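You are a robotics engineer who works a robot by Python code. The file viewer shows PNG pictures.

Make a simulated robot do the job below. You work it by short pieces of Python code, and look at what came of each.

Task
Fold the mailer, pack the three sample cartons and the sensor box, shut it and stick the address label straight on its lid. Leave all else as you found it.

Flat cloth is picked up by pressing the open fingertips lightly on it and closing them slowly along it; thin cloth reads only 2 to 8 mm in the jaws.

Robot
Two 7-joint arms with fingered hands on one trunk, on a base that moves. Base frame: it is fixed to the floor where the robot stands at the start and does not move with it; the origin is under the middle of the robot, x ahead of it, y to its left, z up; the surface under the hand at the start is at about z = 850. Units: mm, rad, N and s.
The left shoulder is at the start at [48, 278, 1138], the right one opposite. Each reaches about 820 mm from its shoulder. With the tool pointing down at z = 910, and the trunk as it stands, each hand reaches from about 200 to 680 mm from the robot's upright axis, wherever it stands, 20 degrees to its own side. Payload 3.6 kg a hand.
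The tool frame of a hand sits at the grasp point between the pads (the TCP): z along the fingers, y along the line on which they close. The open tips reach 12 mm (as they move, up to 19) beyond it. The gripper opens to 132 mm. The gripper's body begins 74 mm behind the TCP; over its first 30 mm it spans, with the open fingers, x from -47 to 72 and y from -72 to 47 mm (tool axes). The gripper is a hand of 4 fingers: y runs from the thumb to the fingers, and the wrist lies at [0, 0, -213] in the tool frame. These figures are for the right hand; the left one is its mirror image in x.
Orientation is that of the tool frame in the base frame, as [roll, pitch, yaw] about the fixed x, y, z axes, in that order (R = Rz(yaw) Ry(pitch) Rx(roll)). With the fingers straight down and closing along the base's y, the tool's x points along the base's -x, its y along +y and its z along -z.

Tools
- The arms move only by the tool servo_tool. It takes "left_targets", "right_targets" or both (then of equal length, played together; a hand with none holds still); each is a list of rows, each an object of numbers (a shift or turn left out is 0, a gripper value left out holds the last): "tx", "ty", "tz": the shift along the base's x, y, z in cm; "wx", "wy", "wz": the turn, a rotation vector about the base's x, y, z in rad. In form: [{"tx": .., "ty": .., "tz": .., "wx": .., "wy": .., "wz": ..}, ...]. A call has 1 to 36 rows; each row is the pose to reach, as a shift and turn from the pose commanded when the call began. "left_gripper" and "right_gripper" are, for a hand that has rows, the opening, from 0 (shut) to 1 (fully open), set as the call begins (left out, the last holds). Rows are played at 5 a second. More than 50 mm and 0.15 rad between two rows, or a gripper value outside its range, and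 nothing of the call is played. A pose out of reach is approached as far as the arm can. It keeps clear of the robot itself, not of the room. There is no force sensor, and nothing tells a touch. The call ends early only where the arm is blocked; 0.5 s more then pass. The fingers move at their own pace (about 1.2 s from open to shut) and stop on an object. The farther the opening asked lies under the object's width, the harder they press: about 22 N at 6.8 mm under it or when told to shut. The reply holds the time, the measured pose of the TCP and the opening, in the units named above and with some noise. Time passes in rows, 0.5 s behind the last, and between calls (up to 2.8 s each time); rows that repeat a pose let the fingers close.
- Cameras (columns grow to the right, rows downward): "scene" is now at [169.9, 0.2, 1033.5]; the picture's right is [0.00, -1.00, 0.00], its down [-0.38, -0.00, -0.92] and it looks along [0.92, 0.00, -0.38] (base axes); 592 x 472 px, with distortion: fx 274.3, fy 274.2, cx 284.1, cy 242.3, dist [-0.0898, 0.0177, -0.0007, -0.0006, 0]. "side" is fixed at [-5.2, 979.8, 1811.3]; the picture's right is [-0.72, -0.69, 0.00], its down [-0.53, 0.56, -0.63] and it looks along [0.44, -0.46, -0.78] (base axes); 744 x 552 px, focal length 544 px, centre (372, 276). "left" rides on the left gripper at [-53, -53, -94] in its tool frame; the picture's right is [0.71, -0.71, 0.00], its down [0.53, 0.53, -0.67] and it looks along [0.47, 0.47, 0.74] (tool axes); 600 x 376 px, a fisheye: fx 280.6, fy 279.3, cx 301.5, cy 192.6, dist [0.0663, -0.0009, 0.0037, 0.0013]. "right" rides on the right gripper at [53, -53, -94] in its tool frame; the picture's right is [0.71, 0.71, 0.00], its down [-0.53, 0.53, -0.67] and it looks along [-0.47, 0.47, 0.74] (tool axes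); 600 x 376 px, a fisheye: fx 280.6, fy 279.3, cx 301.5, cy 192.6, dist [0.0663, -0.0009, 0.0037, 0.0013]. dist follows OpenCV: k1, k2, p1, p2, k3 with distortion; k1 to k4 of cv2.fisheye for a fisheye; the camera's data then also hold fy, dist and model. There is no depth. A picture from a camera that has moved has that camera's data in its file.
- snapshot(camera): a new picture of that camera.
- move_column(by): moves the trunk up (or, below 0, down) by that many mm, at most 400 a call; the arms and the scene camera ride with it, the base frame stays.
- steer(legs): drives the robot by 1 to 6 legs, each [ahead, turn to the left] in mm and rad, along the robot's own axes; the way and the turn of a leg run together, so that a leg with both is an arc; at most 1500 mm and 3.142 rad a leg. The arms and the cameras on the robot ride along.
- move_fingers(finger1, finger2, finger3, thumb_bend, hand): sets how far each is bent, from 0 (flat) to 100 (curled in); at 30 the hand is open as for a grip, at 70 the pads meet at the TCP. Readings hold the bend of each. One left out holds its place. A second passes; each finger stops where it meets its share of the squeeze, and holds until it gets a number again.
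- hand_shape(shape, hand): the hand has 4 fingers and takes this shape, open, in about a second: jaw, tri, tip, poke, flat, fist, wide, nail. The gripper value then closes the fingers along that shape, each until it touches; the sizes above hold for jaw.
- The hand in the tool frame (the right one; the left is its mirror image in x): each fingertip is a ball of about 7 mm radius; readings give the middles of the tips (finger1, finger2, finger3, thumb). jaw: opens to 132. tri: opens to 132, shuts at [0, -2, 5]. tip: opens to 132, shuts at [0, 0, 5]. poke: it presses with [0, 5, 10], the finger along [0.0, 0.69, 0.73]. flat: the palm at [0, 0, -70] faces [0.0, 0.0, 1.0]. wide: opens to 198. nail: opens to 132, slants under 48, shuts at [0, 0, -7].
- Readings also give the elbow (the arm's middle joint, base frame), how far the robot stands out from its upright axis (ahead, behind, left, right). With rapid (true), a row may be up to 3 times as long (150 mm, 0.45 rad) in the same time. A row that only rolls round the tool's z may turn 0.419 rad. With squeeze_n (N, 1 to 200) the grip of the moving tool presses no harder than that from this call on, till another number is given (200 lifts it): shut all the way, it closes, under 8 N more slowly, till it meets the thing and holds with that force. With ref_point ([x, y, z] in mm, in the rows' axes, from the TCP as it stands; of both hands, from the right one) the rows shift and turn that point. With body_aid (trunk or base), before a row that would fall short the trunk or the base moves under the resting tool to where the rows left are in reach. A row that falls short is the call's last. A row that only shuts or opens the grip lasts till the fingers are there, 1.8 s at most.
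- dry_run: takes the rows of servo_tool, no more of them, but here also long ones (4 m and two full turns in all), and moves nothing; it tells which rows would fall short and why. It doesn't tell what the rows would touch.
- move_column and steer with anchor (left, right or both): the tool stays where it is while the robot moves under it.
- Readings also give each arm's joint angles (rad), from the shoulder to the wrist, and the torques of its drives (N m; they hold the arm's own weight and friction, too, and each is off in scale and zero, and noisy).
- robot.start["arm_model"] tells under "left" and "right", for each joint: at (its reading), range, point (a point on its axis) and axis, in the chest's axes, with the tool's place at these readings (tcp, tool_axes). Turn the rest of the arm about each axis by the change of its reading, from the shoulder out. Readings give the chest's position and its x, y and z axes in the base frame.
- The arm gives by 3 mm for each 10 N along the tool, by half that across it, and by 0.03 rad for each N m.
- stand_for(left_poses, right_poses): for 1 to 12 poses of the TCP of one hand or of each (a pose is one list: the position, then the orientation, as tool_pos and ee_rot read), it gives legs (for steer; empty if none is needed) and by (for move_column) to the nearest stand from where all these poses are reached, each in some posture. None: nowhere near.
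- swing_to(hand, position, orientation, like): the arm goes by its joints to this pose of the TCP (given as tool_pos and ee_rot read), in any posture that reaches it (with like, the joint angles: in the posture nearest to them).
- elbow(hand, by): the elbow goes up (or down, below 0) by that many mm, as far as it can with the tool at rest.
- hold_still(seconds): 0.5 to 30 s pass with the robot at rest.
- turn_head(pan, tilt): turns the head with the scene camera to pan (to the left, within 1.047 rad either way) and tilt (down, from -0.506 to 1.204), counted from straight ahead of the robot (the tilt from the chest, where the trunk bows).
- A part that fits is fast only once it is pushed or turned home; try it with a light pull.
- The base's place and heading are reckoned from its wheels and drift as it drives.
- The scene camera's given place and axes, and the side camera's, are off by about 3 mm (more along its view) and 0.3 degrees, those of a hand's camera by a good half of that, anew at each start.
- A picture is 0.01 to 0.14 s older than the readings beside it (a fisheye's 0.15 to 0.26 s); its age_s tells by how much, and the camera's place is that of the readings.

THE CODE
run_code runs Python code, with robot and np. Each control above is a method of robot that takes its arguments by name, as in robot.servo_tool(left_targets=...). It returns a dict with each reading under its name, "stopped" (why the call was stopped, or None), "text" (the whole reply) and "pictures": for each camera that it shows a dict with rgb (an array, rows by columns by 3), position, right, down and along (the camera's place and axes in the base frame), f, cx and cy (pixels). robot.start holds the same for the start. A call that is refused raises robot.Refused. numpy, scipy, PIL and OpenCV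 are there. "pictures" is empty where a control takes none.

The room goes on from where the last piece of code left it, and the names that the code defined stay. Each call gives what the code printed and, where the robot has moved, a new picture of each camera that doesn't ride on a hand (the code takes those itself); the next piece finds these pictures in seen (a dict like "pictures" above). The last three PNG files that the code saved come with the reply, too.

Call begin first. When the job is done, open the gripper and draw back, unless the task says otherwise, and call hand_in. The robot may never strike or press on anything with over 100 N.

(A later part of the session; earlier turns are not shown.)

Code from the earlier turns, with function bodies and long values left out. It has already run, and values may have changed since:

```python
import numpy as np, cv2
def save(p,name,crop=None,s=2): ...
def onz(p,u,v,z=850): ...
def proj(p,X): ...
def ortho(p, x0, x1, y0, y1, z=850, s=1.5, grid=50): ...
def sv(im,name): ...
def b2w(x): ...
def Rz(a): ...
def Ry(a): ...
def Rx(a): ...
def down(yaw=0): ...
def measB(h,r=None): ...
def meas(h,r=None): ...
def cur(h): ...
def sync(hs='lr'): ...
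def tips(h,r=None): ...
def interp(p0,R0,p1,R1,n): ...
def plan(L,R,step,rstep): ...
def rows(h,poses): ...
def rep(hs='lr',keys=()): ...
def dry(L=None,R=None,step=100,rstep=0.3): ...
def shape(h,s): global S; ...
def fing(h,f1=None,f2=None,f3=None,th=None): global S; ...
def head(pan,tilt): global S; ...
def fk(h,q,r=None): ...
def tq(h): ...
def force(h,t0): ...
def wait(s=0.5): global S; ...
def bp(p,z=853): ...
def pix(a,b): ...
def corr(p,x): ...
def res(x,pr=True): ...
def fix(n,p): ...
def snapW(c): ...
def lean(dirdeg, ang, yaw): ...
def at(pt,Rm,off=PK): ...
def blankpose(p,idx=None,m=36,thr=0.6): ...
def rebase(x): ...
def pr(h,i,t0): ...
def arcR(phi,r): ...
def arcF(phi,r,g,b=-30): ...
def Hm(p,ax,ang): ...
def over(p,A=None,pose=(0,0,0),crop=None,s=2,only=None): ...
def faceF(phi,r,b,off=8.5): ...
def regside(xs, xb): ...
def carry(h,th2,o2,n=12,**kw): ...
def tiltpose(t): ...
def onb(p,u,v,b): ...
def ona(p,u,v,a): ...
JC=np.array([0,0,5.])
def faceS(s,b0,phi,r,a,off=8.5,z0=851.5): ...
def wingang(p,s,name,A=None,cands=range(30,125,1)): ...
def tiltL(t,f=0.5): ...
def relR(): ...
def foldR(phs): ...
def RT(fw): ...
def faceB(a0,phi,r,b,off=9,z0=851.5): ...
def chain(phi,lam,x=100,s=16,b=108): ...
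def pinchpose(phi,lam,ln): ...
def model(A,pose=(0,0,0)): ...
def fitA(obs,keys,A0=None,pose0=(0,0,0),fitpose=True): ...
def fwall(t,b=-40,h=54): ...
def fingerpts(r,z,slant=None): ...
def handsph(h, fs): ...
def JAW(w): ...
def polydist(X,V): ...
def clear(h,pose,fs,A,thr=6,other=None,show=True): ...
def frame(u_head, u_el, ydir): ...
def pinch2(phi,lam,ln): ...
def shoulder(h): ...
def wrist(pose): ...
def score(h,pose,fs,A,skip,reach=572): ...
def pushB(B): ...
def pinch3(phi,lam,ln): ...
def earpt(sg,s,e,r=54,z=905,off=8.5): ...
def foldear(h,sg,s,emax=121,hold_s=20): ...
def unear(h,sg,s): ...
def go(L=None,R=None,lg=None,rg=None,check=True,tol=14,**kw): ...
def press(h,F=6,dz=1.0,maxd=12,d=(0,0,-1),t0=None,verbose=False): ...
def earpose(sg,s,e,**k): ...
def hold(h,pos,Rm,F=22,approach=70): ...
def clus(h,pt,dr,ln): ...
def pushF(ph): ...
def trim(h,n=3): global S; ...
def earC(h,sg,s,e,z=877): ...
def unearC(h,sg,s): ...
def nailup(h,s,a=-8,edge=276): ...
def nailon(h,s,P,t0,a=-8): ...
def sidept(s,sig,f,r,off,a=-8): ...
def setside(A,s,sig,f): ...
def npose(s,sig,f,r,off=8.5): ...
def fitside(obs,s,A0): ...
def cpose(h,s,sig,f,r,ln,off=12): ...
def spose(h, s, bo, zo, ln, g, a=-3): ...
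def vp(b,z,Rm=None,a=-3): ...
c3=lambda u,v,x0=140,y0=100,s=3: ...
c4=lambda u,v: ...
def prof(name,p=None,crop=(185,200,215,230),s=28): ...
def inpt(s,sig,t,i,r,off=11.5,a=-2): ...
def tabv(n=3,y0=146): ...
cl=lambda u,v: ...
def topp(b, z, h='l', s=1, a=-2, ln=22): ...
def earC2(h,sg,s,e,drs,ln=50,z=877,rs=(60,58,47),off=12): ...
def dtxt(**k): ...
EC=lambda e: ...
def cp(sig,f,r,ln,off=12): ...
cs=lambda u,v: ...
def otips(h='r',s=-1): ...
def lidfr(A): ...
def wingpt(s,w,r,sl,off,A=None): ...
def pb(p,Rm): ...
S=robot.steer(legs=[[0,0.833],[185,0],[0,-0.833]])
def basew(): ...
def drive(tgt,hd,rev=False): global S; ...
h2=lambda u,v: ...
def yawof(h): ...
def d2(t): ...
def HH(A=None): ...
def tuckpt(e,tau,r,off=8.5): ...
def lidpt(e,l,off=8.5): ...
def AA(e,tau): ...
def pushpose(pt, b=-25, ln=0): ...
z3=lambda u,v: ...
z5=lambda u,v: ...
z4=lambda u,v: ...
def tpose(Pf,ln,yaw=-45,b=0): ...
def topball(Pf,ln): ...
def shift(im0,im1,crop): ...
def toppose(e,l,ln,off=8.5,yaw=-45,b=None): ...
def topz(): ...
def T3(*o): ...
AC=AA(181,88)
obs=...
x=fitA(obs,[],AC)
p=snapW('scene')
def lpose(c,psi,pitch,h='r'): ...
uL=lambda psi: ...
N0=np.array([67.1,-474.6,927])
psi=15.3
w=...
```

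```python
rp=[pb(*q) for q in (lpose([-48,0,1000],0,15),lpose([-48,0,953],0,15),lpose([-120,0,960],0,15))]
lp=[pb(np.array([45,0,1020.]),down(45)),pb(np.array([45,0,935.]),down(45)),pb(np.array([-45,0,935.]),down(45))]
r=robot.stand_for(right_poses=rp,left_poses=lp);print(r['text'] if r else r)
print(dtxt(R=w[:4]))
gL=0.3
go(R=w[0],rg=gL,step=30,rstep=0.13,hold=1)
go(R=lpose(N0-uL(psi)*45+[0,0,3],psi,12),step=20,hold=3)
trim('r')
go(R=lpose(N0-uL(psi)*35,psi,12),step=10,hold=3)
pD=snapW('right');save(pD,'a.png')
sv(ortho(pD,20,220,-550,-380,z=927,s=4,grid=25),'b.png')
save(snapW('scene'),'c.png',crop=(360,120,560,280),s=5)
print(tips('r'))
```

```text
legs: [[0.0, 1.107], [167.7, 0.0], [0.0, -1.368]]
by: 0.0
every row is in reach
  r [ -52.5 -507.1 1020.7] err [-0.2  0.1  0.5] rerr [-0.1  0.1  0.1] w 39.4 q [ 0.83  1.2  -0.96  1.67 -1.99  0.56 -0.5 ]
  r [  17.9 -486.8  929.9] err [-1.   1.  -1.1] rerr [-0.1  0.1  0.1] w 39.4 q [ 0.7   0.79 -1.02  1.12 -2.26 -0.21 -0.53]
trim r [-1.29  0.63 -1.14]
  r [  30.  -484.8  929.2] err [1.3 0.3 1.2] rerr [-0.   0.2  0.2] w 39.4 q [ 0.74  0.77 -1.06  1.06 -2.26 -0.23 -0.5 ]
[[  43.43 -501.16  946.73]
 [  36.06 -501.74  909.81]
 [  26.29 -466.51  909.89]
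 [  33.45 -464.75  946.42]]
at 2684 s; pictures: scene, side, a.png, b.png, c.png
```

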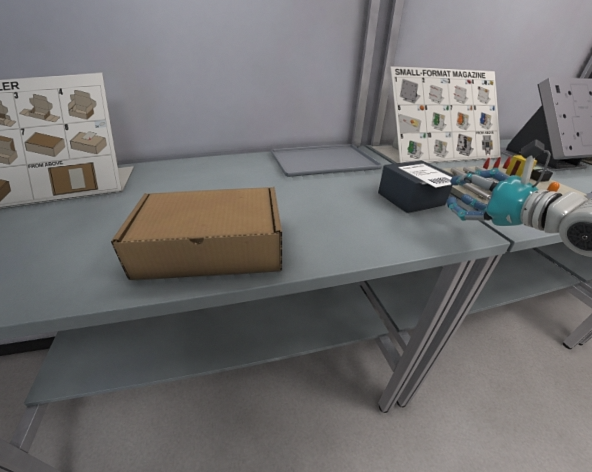

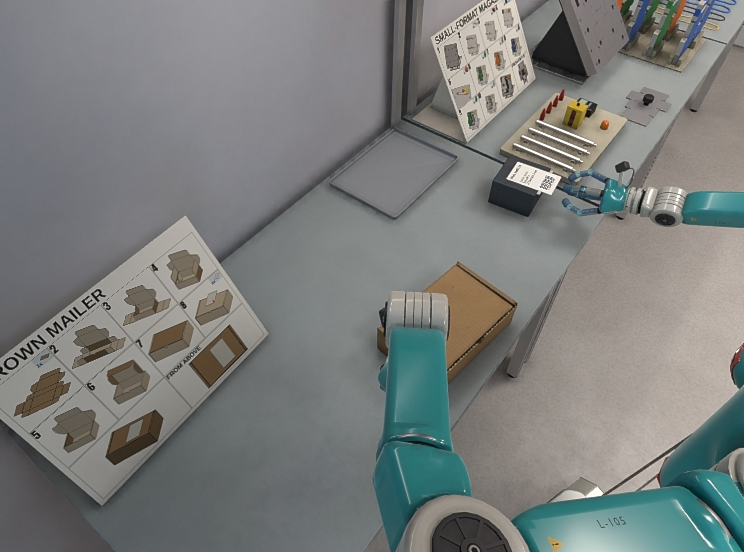

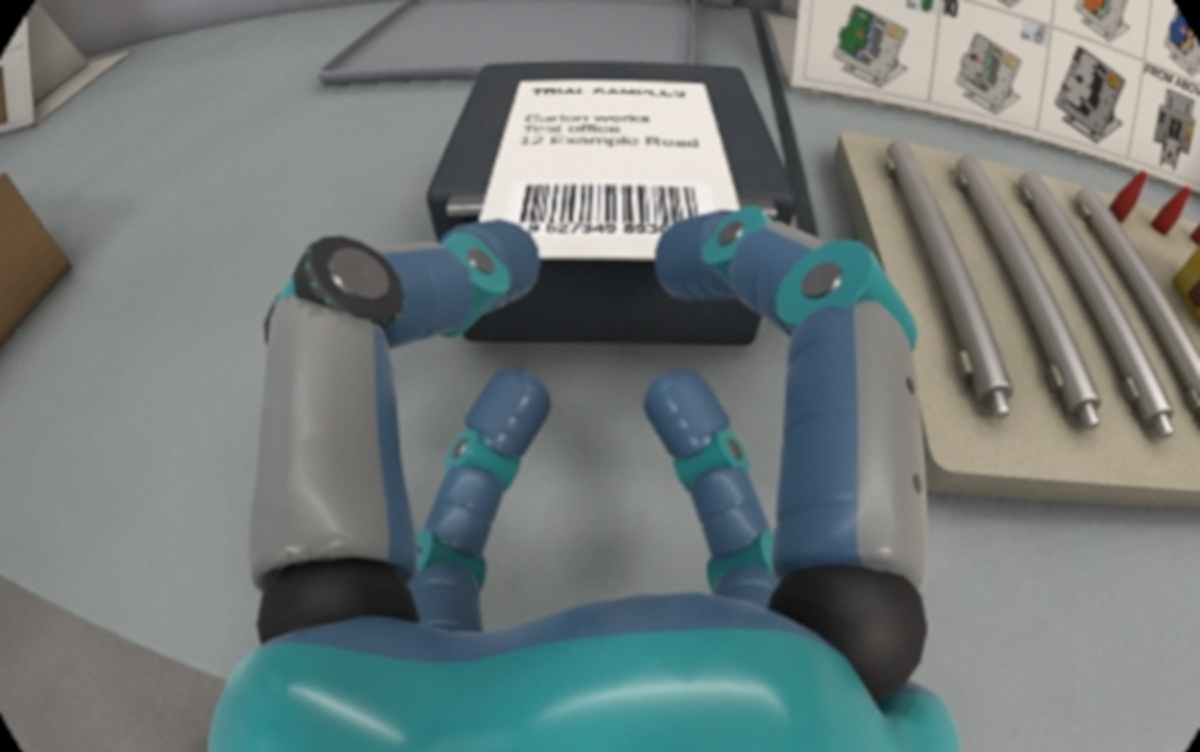

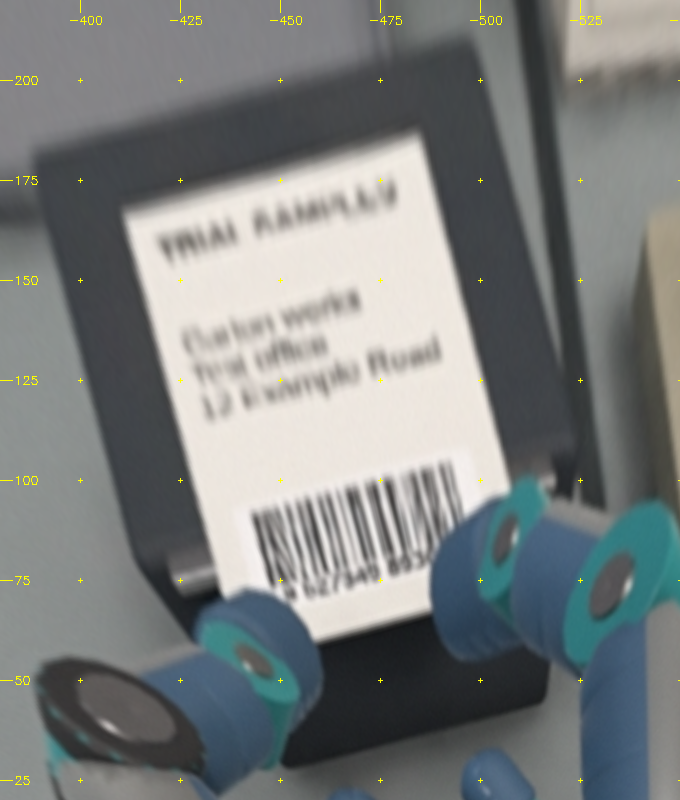

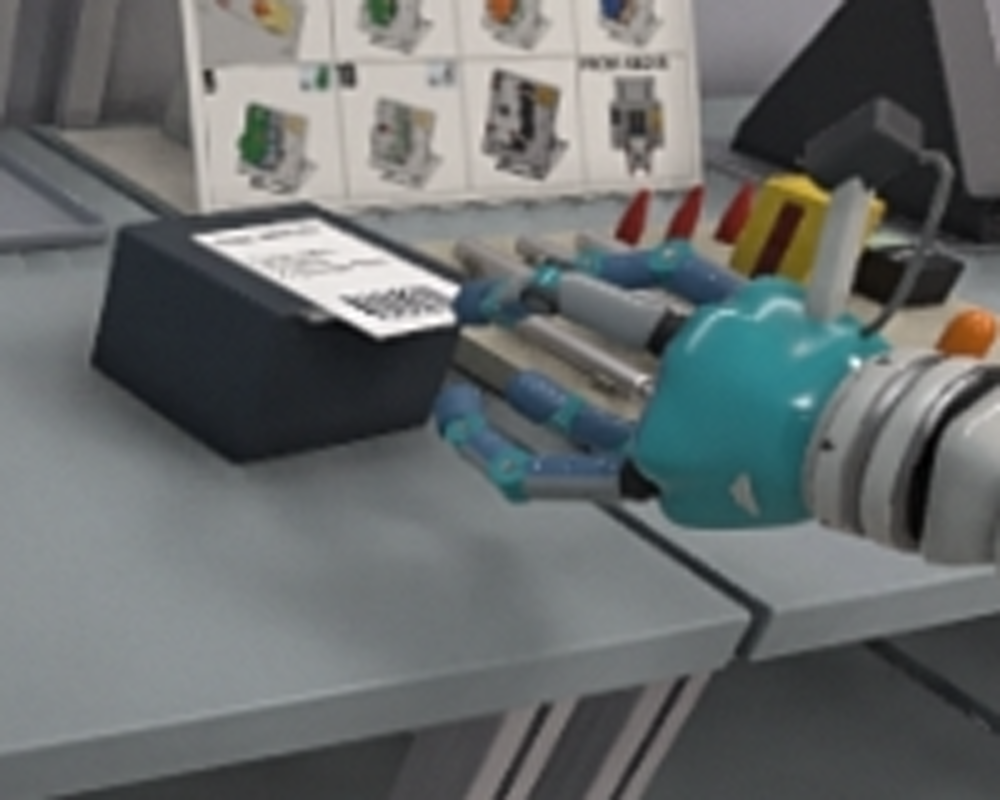

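```python
from scipy.optimize import least_squares
def fitlabel(pts,edges,x0):
    # x: near-edge centre a,b,z, psi ; flat label 114 x 76.3
    def rs(x):
        u=uL(x[3]);v=uL(x[3]+90);N=np.array(x[:3]);r=[]
        for p_,(s,t),uv in pts: r+=list(proj(p_,N+s*u+t*v)[0]-uv)
        for p_,kind,uv in edges:
            X=onz(p_,*uv,x[2])-N
            r.append({'L':X@v-38.15,'R':X@v+38.15,'N':X@u}[kind]*1.5)
        return np.array(r)
    s=least_squares(rs,x0);print(s.x,np.round(s.fun,1));return s.x
xl=fitlabel([(pD,(113.7,38.15),h2(519,81)),(pD,(113.7,-38.15),h2(704,81))],[(pD,'L',h2(480,215)),(pD,'R',h2(738,205)),(pD,'N',h2(545,258)),(pD,'N',h2(655,260))],[*N0,psi])
save(pD,'a.png',crop=(200,20,420,180),s=6)
```

```text
[  63.21 -477.19  928.09   14.72] [-0.3  0.1 -0.   1.5 -0.6  0.8 -0.1 -0.5]
at 2684 s; pictures: a.png
```

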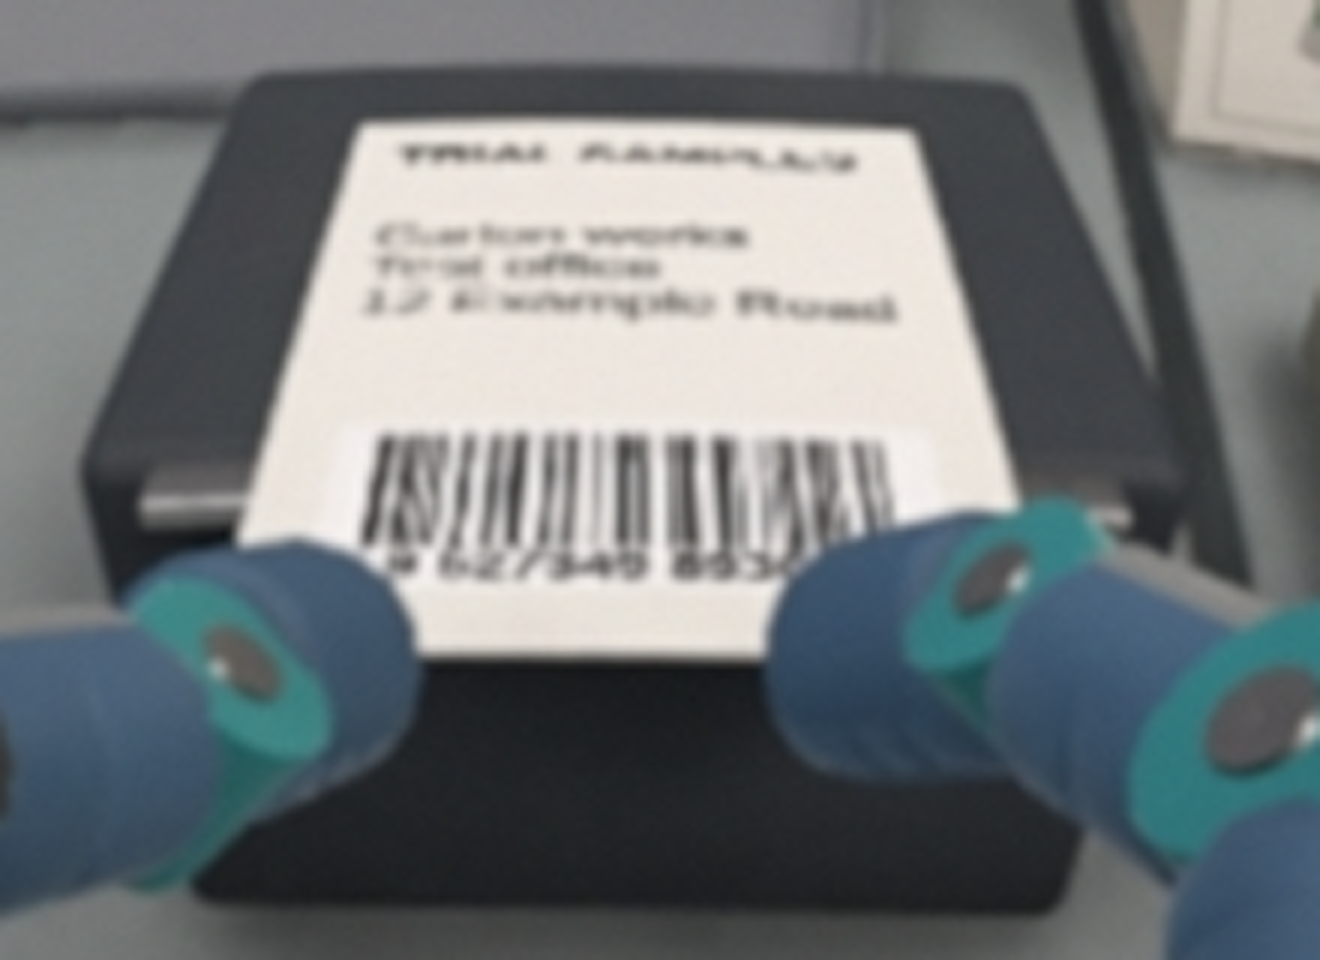

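```python
N0=np.array([63.2,-477.2,928.0]);psi=15.0
go(R=lpose(N0-uL(psi)*10-[0,0,0.7],psi,12),step=6,hold=2,quiet=True)
go(R=lpose(N0+uL(psi)*10.5-[0,0,0.7],psi,12),step=4,hold=3)
T=tips('r');print((T.mean(0)-N0)@uL(psi),(T.mean(0)-N0)@uL(psi+90),T.mean(0)[2])
save(snapW('right'),'a.png',crop=(150,0,450,260),s=4)
tR0=np.mean([ (wait(0.5),tq('r'))[1] for _ in range(3)],0)
go(R=(None,None),rg=0,squeeze_n=10,hold=10)
print(tips('r'),force('r',tR0))
save(snapW('right'),'b.png',crop=(150,0,450,260),s=4)
save(snapW('scene'),'c.png',crop=(370,140,510,240),s=8)
```

```text
r [  68.3 -474.7  929.1] err [-0.3  1.   0.8] rerr [-0.1  0.2 -0.1] w 39.4 q [ 0.88  0.65 -1.21  0.81 -2.28 -0.3  -0.36]
10.608142613040107 0.9735360477602856 928.1069190733053
  r [  68.2 -474.8  929.1] err [-0.4  0.9  0.8] rerr [0.  0.1 0. ] w 0.6 q [ 0.88  0.65 -1.21  0.81 -2.28 -0.3  -0.36]
[[  75.39 -478.1   932.5 ]
 [  73.47 -479.11  922.17]
 [  70.68 -469.69  923.9 ]
 [  73.27 -468.86  932.72]] [0.03 0.33 0.04]
at 2692 s; pictures: scene, side, a.png, b.png, c.png
```

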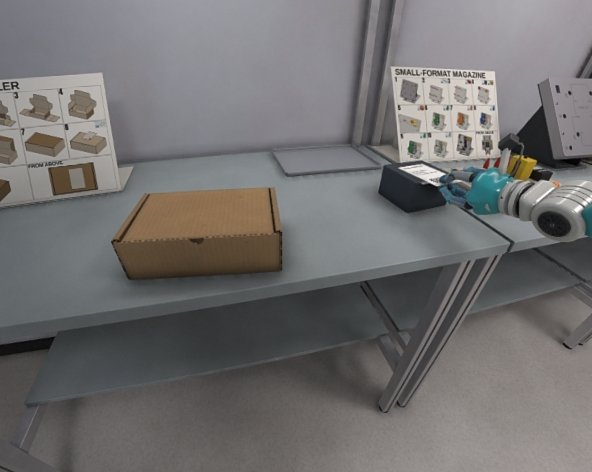

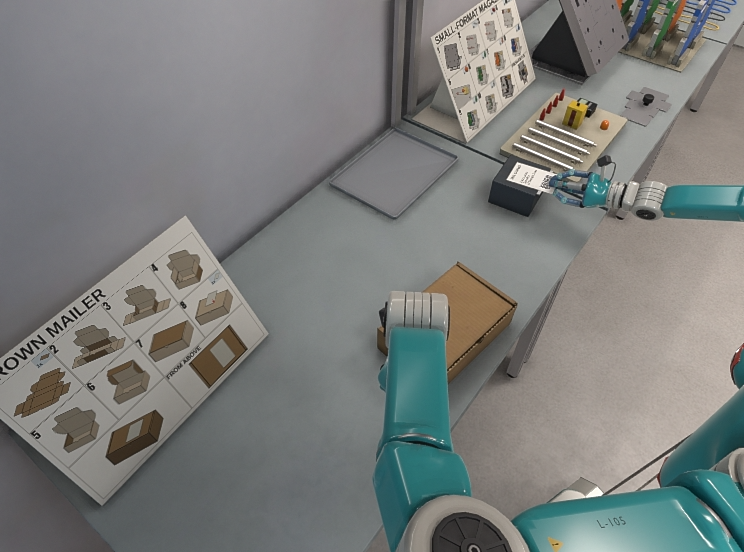

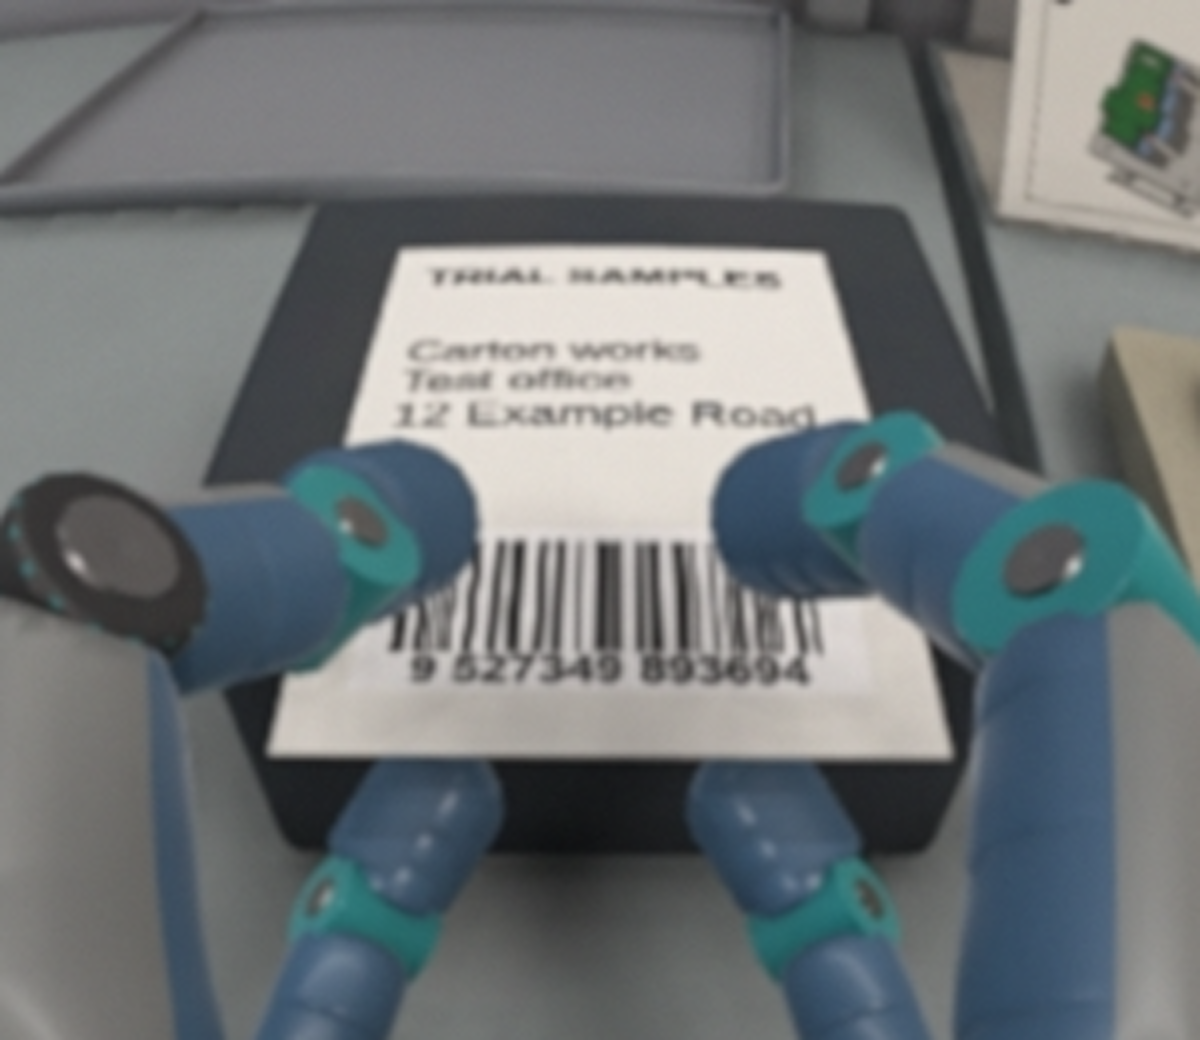

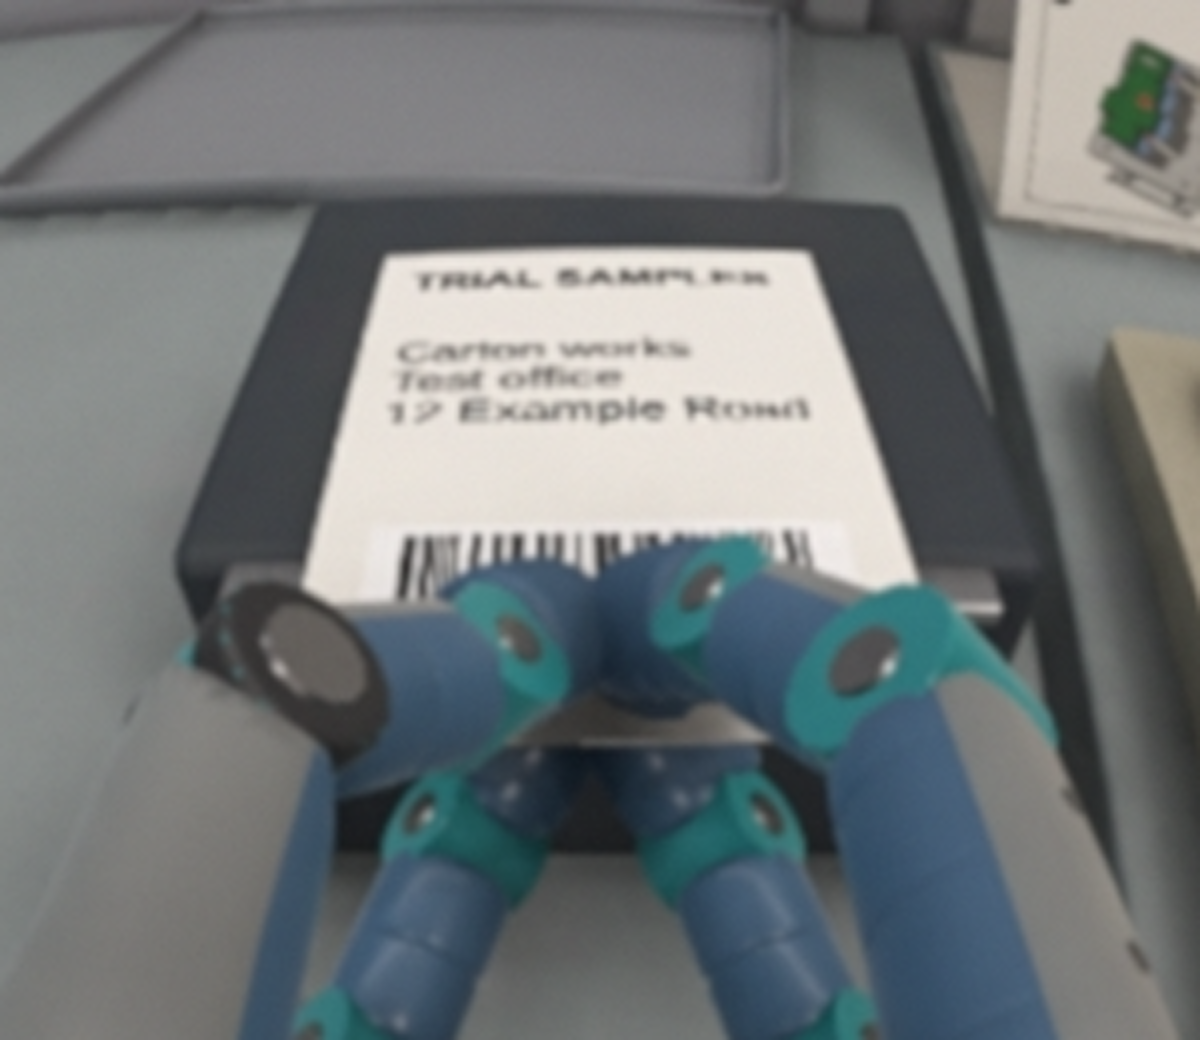

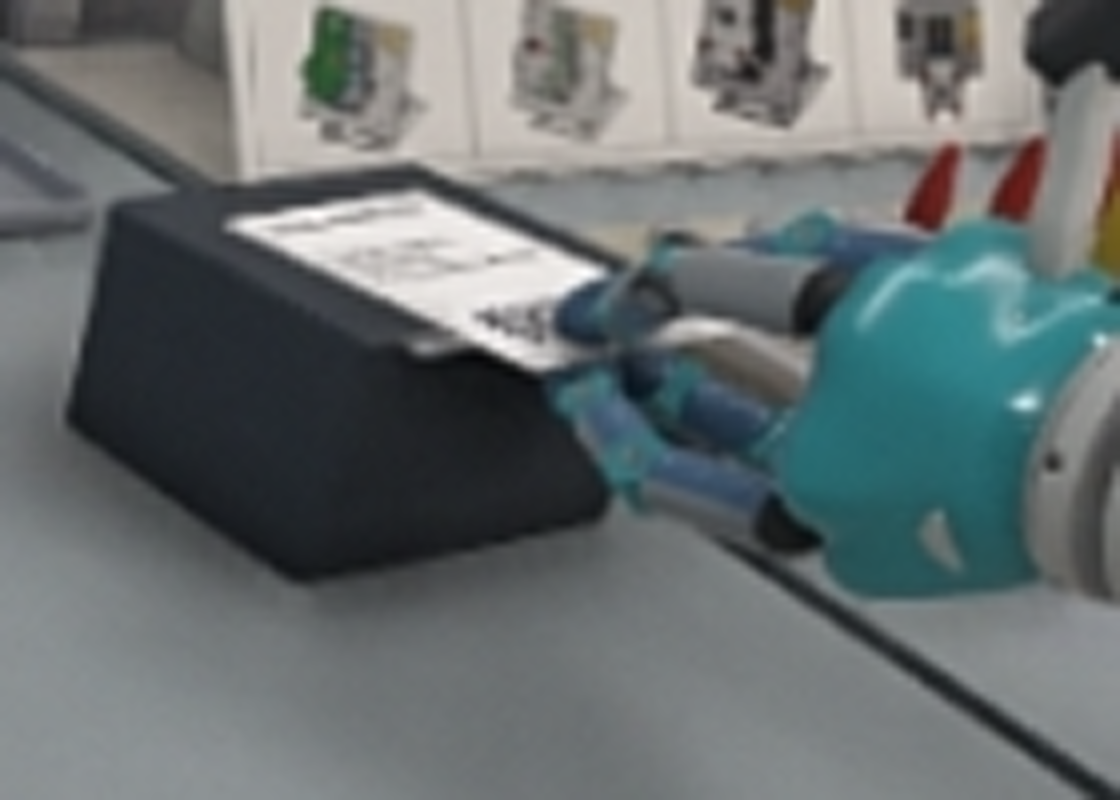

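```python
q=cur('r')
for dz in (5,12,25,45):
    go(R=(q[0]+[0,0,dz]-uL(psi)*dz*0.1,q[1]),step=3,hold=2,quiet=True);print(dz,force('r',tR0),S['right_grip_width'])
    if dz==12: save(snapW('scene'),'a.png',crop=(370,130,510,230),s=8)
save(snapW('right'),'b.png',crop=(150,0,450,260),s=4)
save(snapW('scene'),'c.png',crop=(370,120,510,220),s=8)
```

```text
5 [ 2.18  0.4  -0.89] 0.5
12 [ 5.76  0.61 -2.23] 0.6
25 [ 3.35 -0.17 -1.27] 0.6
45 [ 4.26  0.62 -1.83] 0.7
at 2698 s; pictures: scene, side, a.png, b.png, c.png
```

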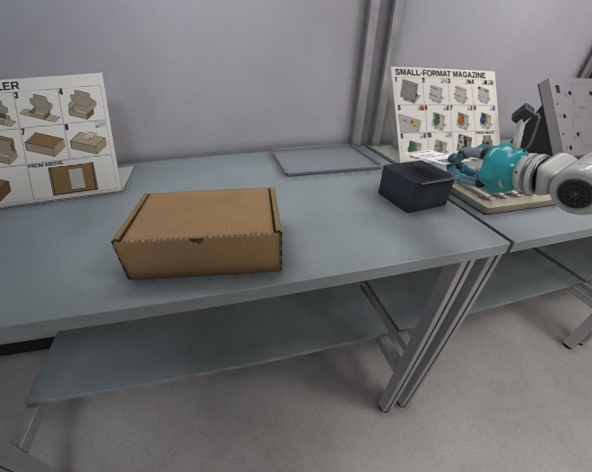

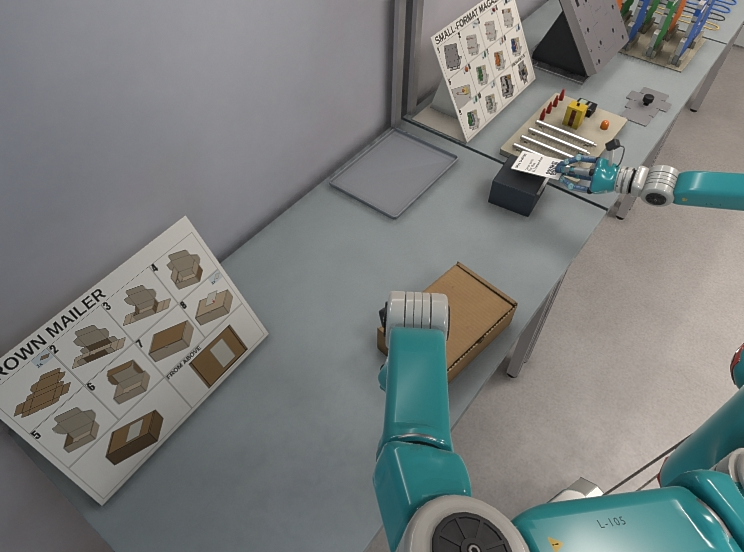

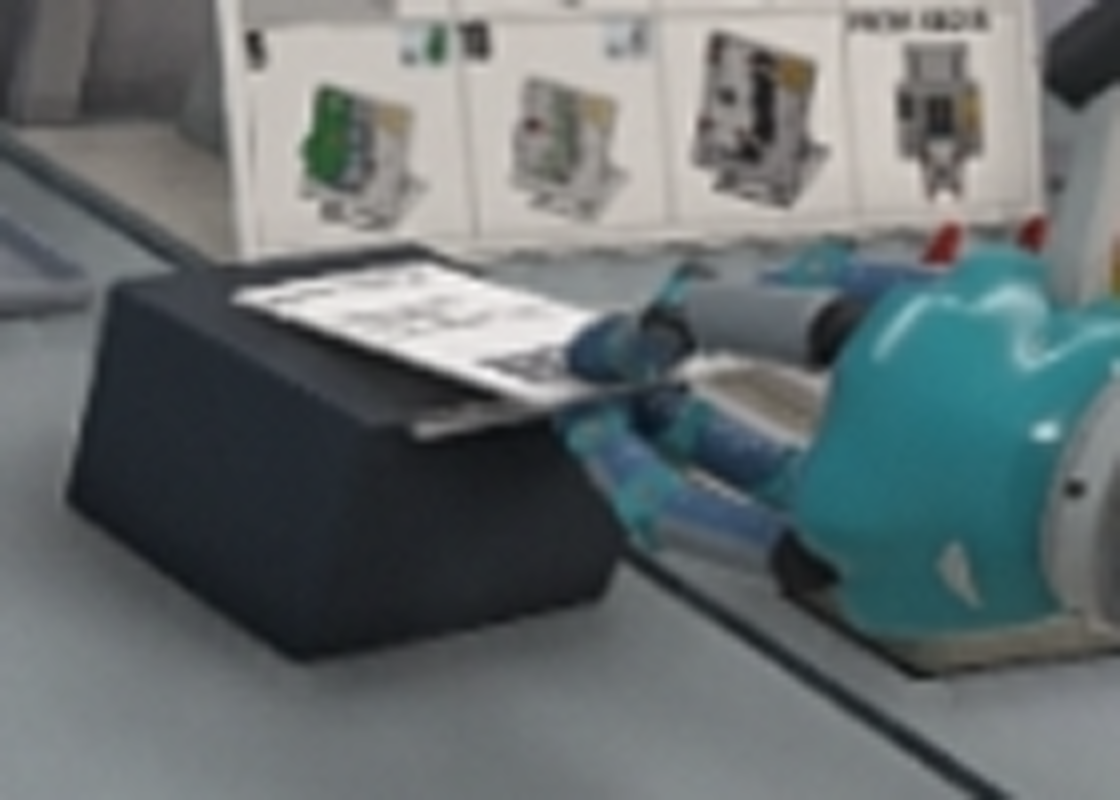

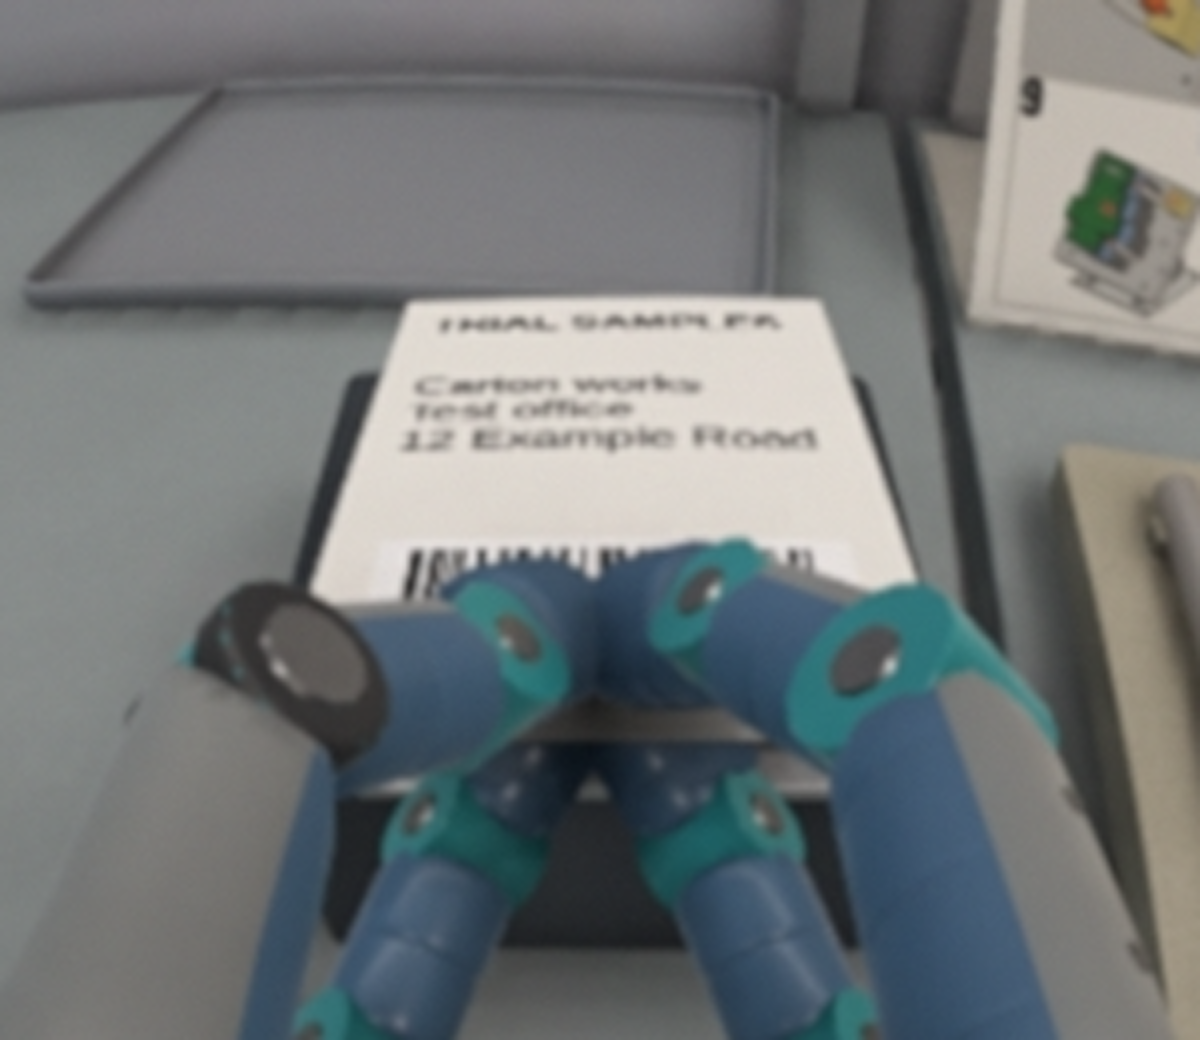

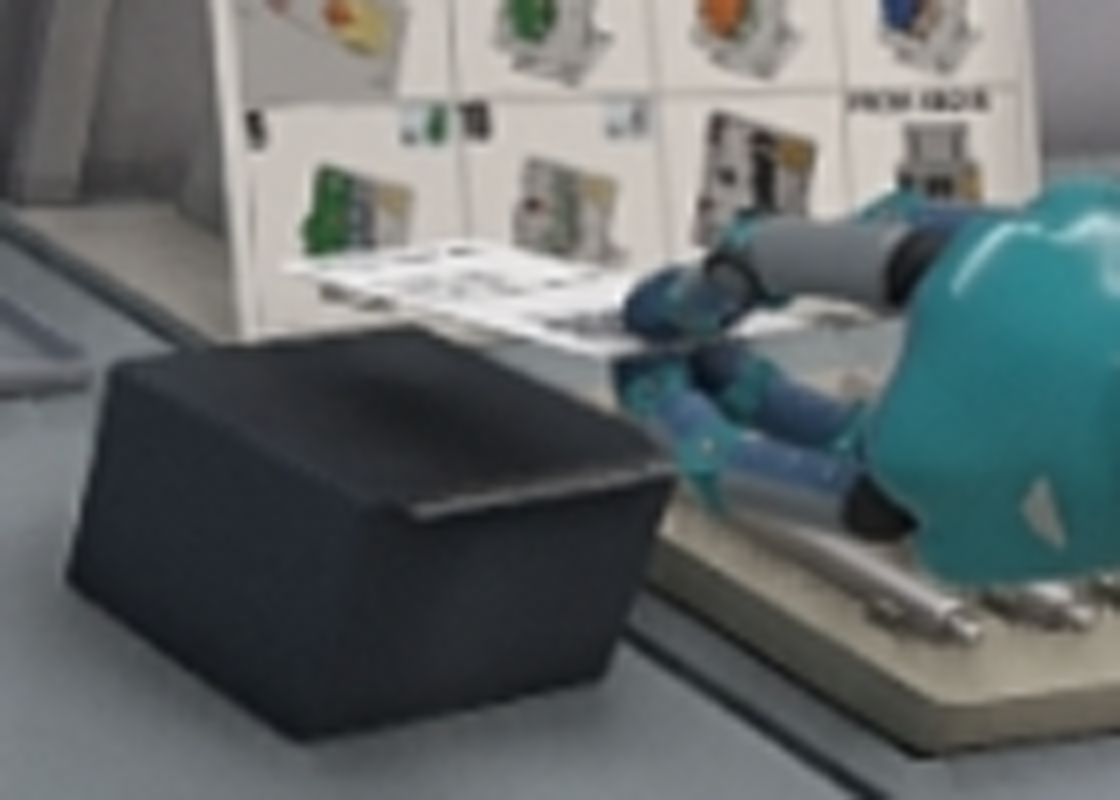

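```python
print(basew())
rep() if 'rep' in globals() else None
```

```text
(array([-573.93,  -70.46]), np.float64(-11.274122520773622))
  l [-119.1  258.9 1078.9] err [ 0.9 -1.1 -1.1] rerr [ 0.1 -0.   0. ] w 0.0 q [ 1.58  1.63 -1.67  2.03 -1.38  1.3  -0.37]
  r [  65.  -477.1  974.1] err [ 0.8 -0.2  0.8] rerr [-0.   0.2 -0.1] w 0.7 q [ 0.86  0.76 -1.08  1.03 -2.23 -0.15 -0.46]
at 2698 s; pictures: none, as the robot has not moved
```

```python
ps=snapW('scene');pd=snapW('side');pr=snapW('right')
save(ps,'a.png',s=2);save(pd,'b.png',s=2);save(pr,'c.png',s=2)
print(JC, tips('r'))
```

```text
[0. 0. 5.] [[  71.01 -481.41  978.08]
 [  70.17 -480.16  969.21]
 [  67.49 -471.95  968.89]
 [  70.09 -471.12  977.71]]
at 2698 s; pictures: a.png, b.png, c.png
```

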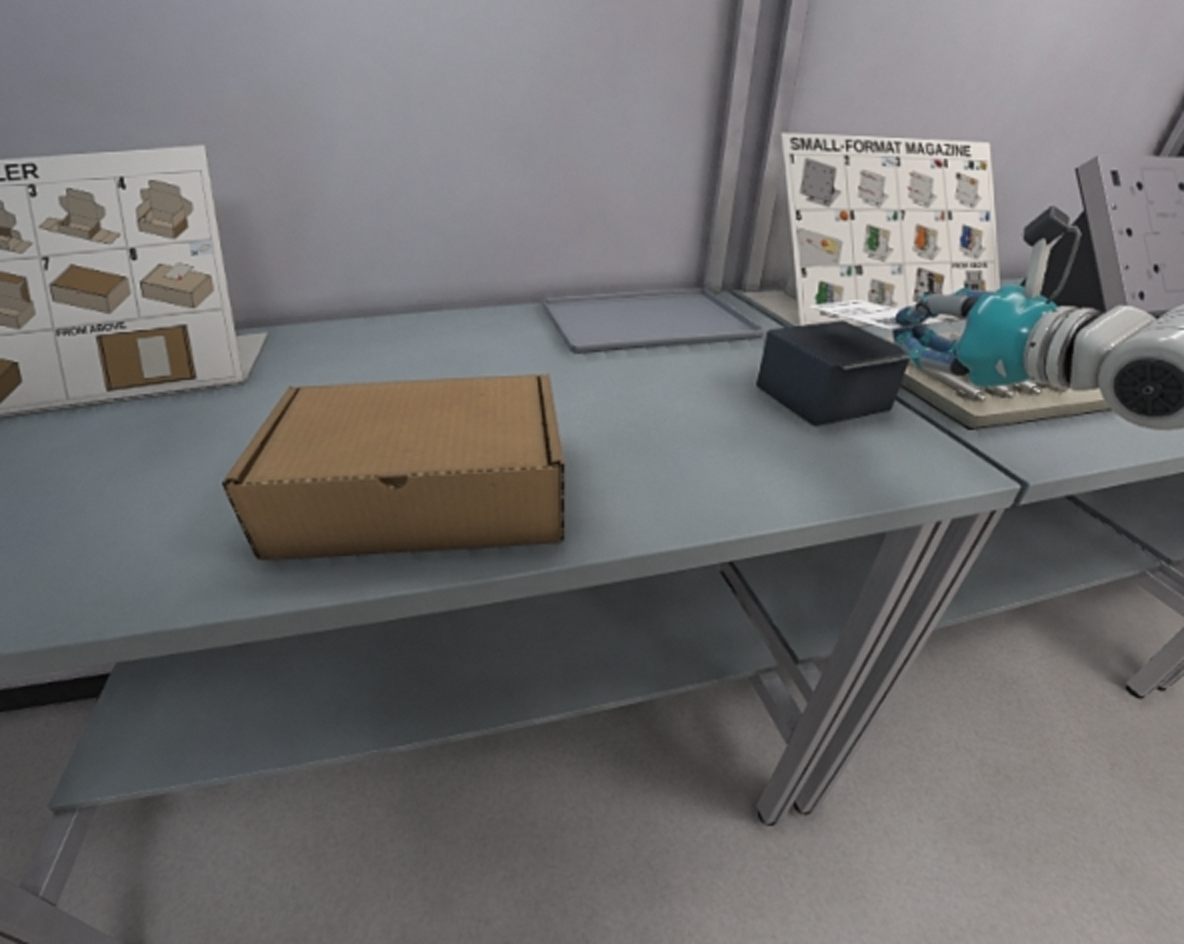

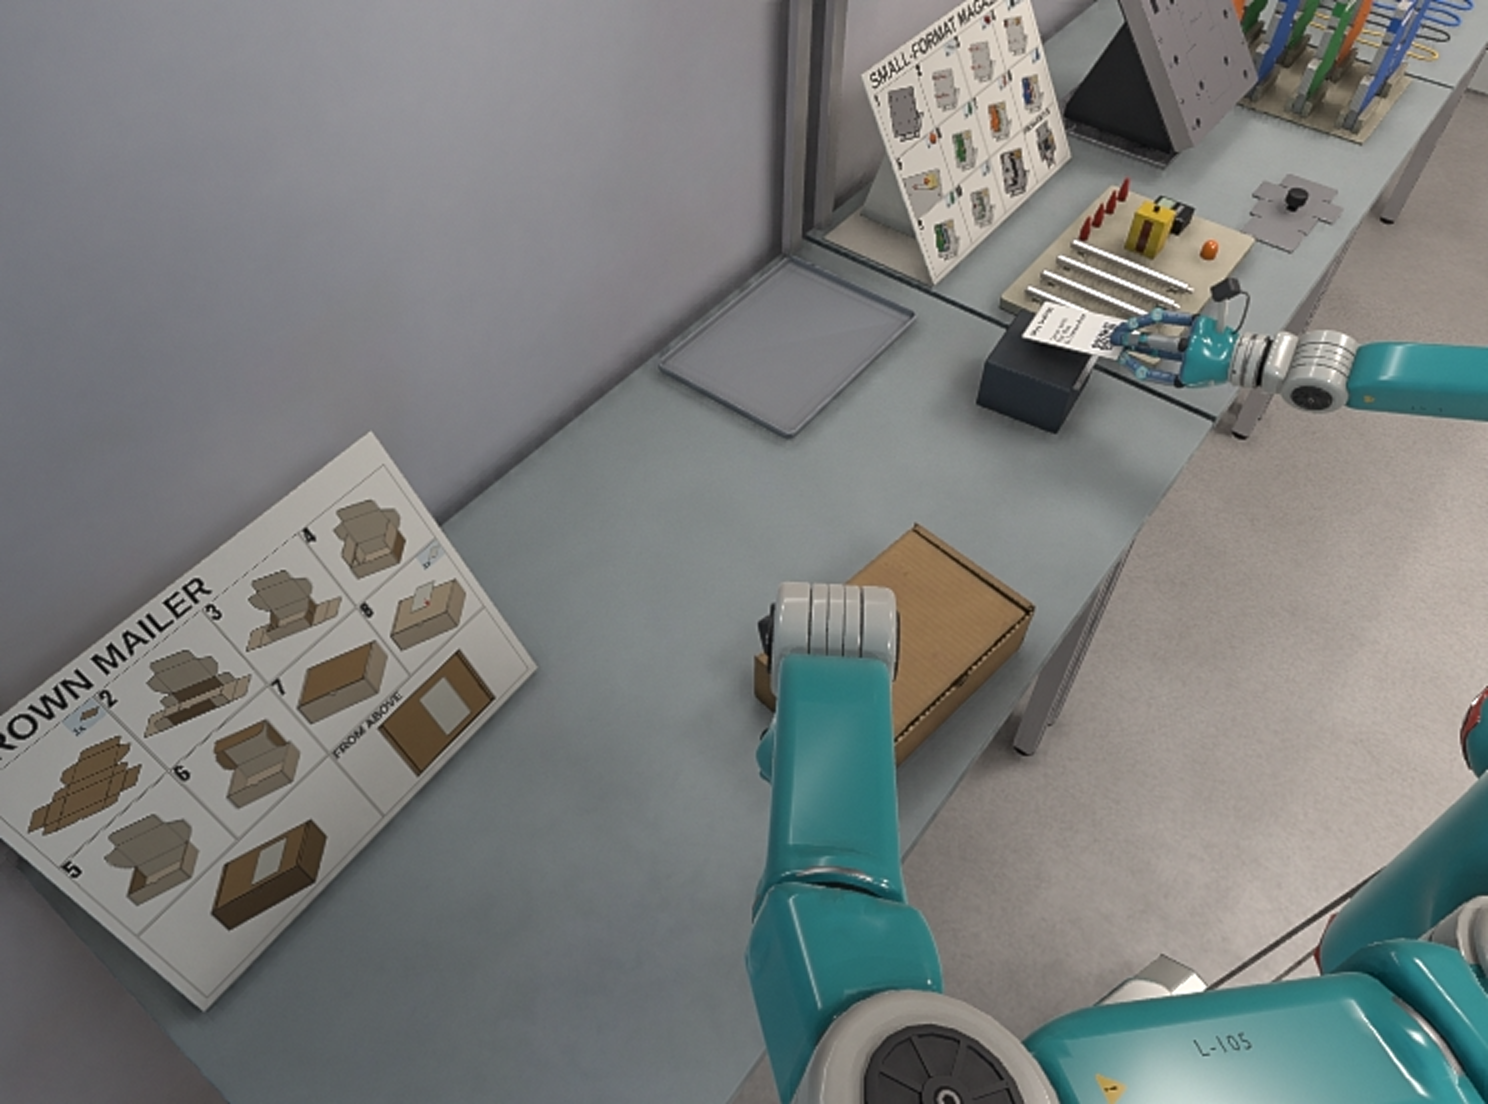

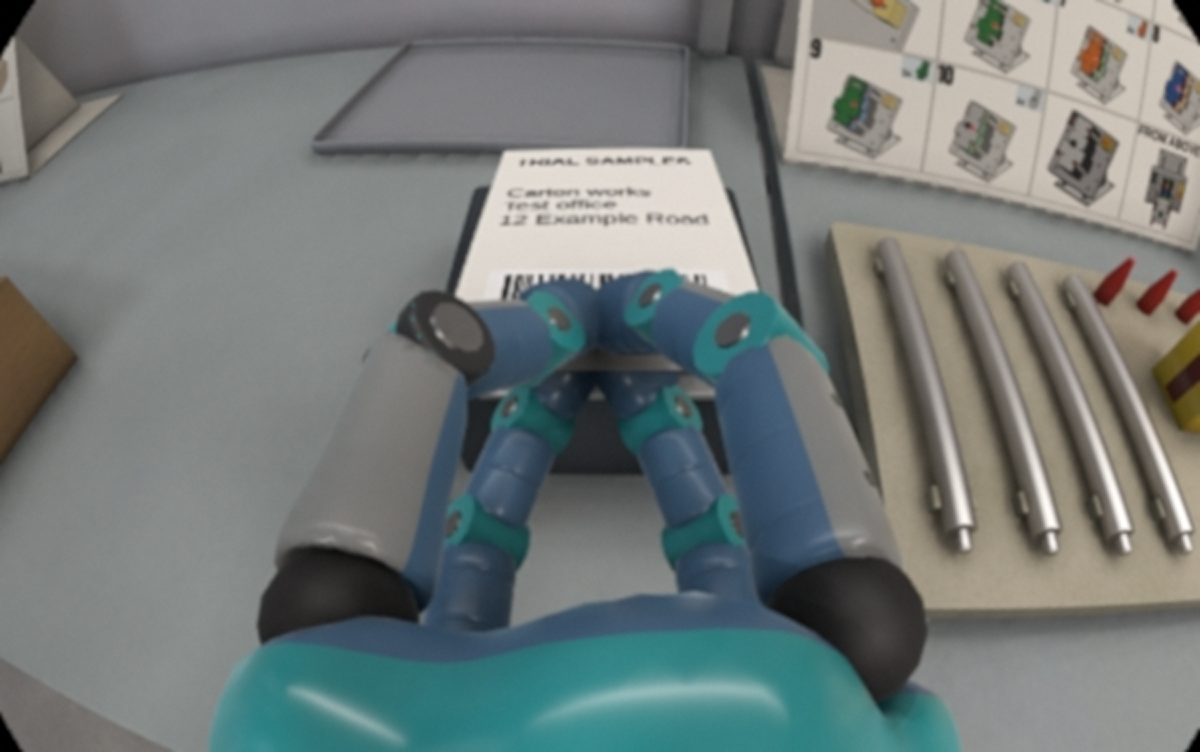

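```python
save(pd,'a.png',crop=(160,270,280,410),s=8)
save(ps,'b.png',crop=(0,110,130,210),s=8)
save(pd,'c.png',crop=(490,130,650,220),s=8)
```

```text
at 2698 s; pictures: a.png, b.png, c.png
```

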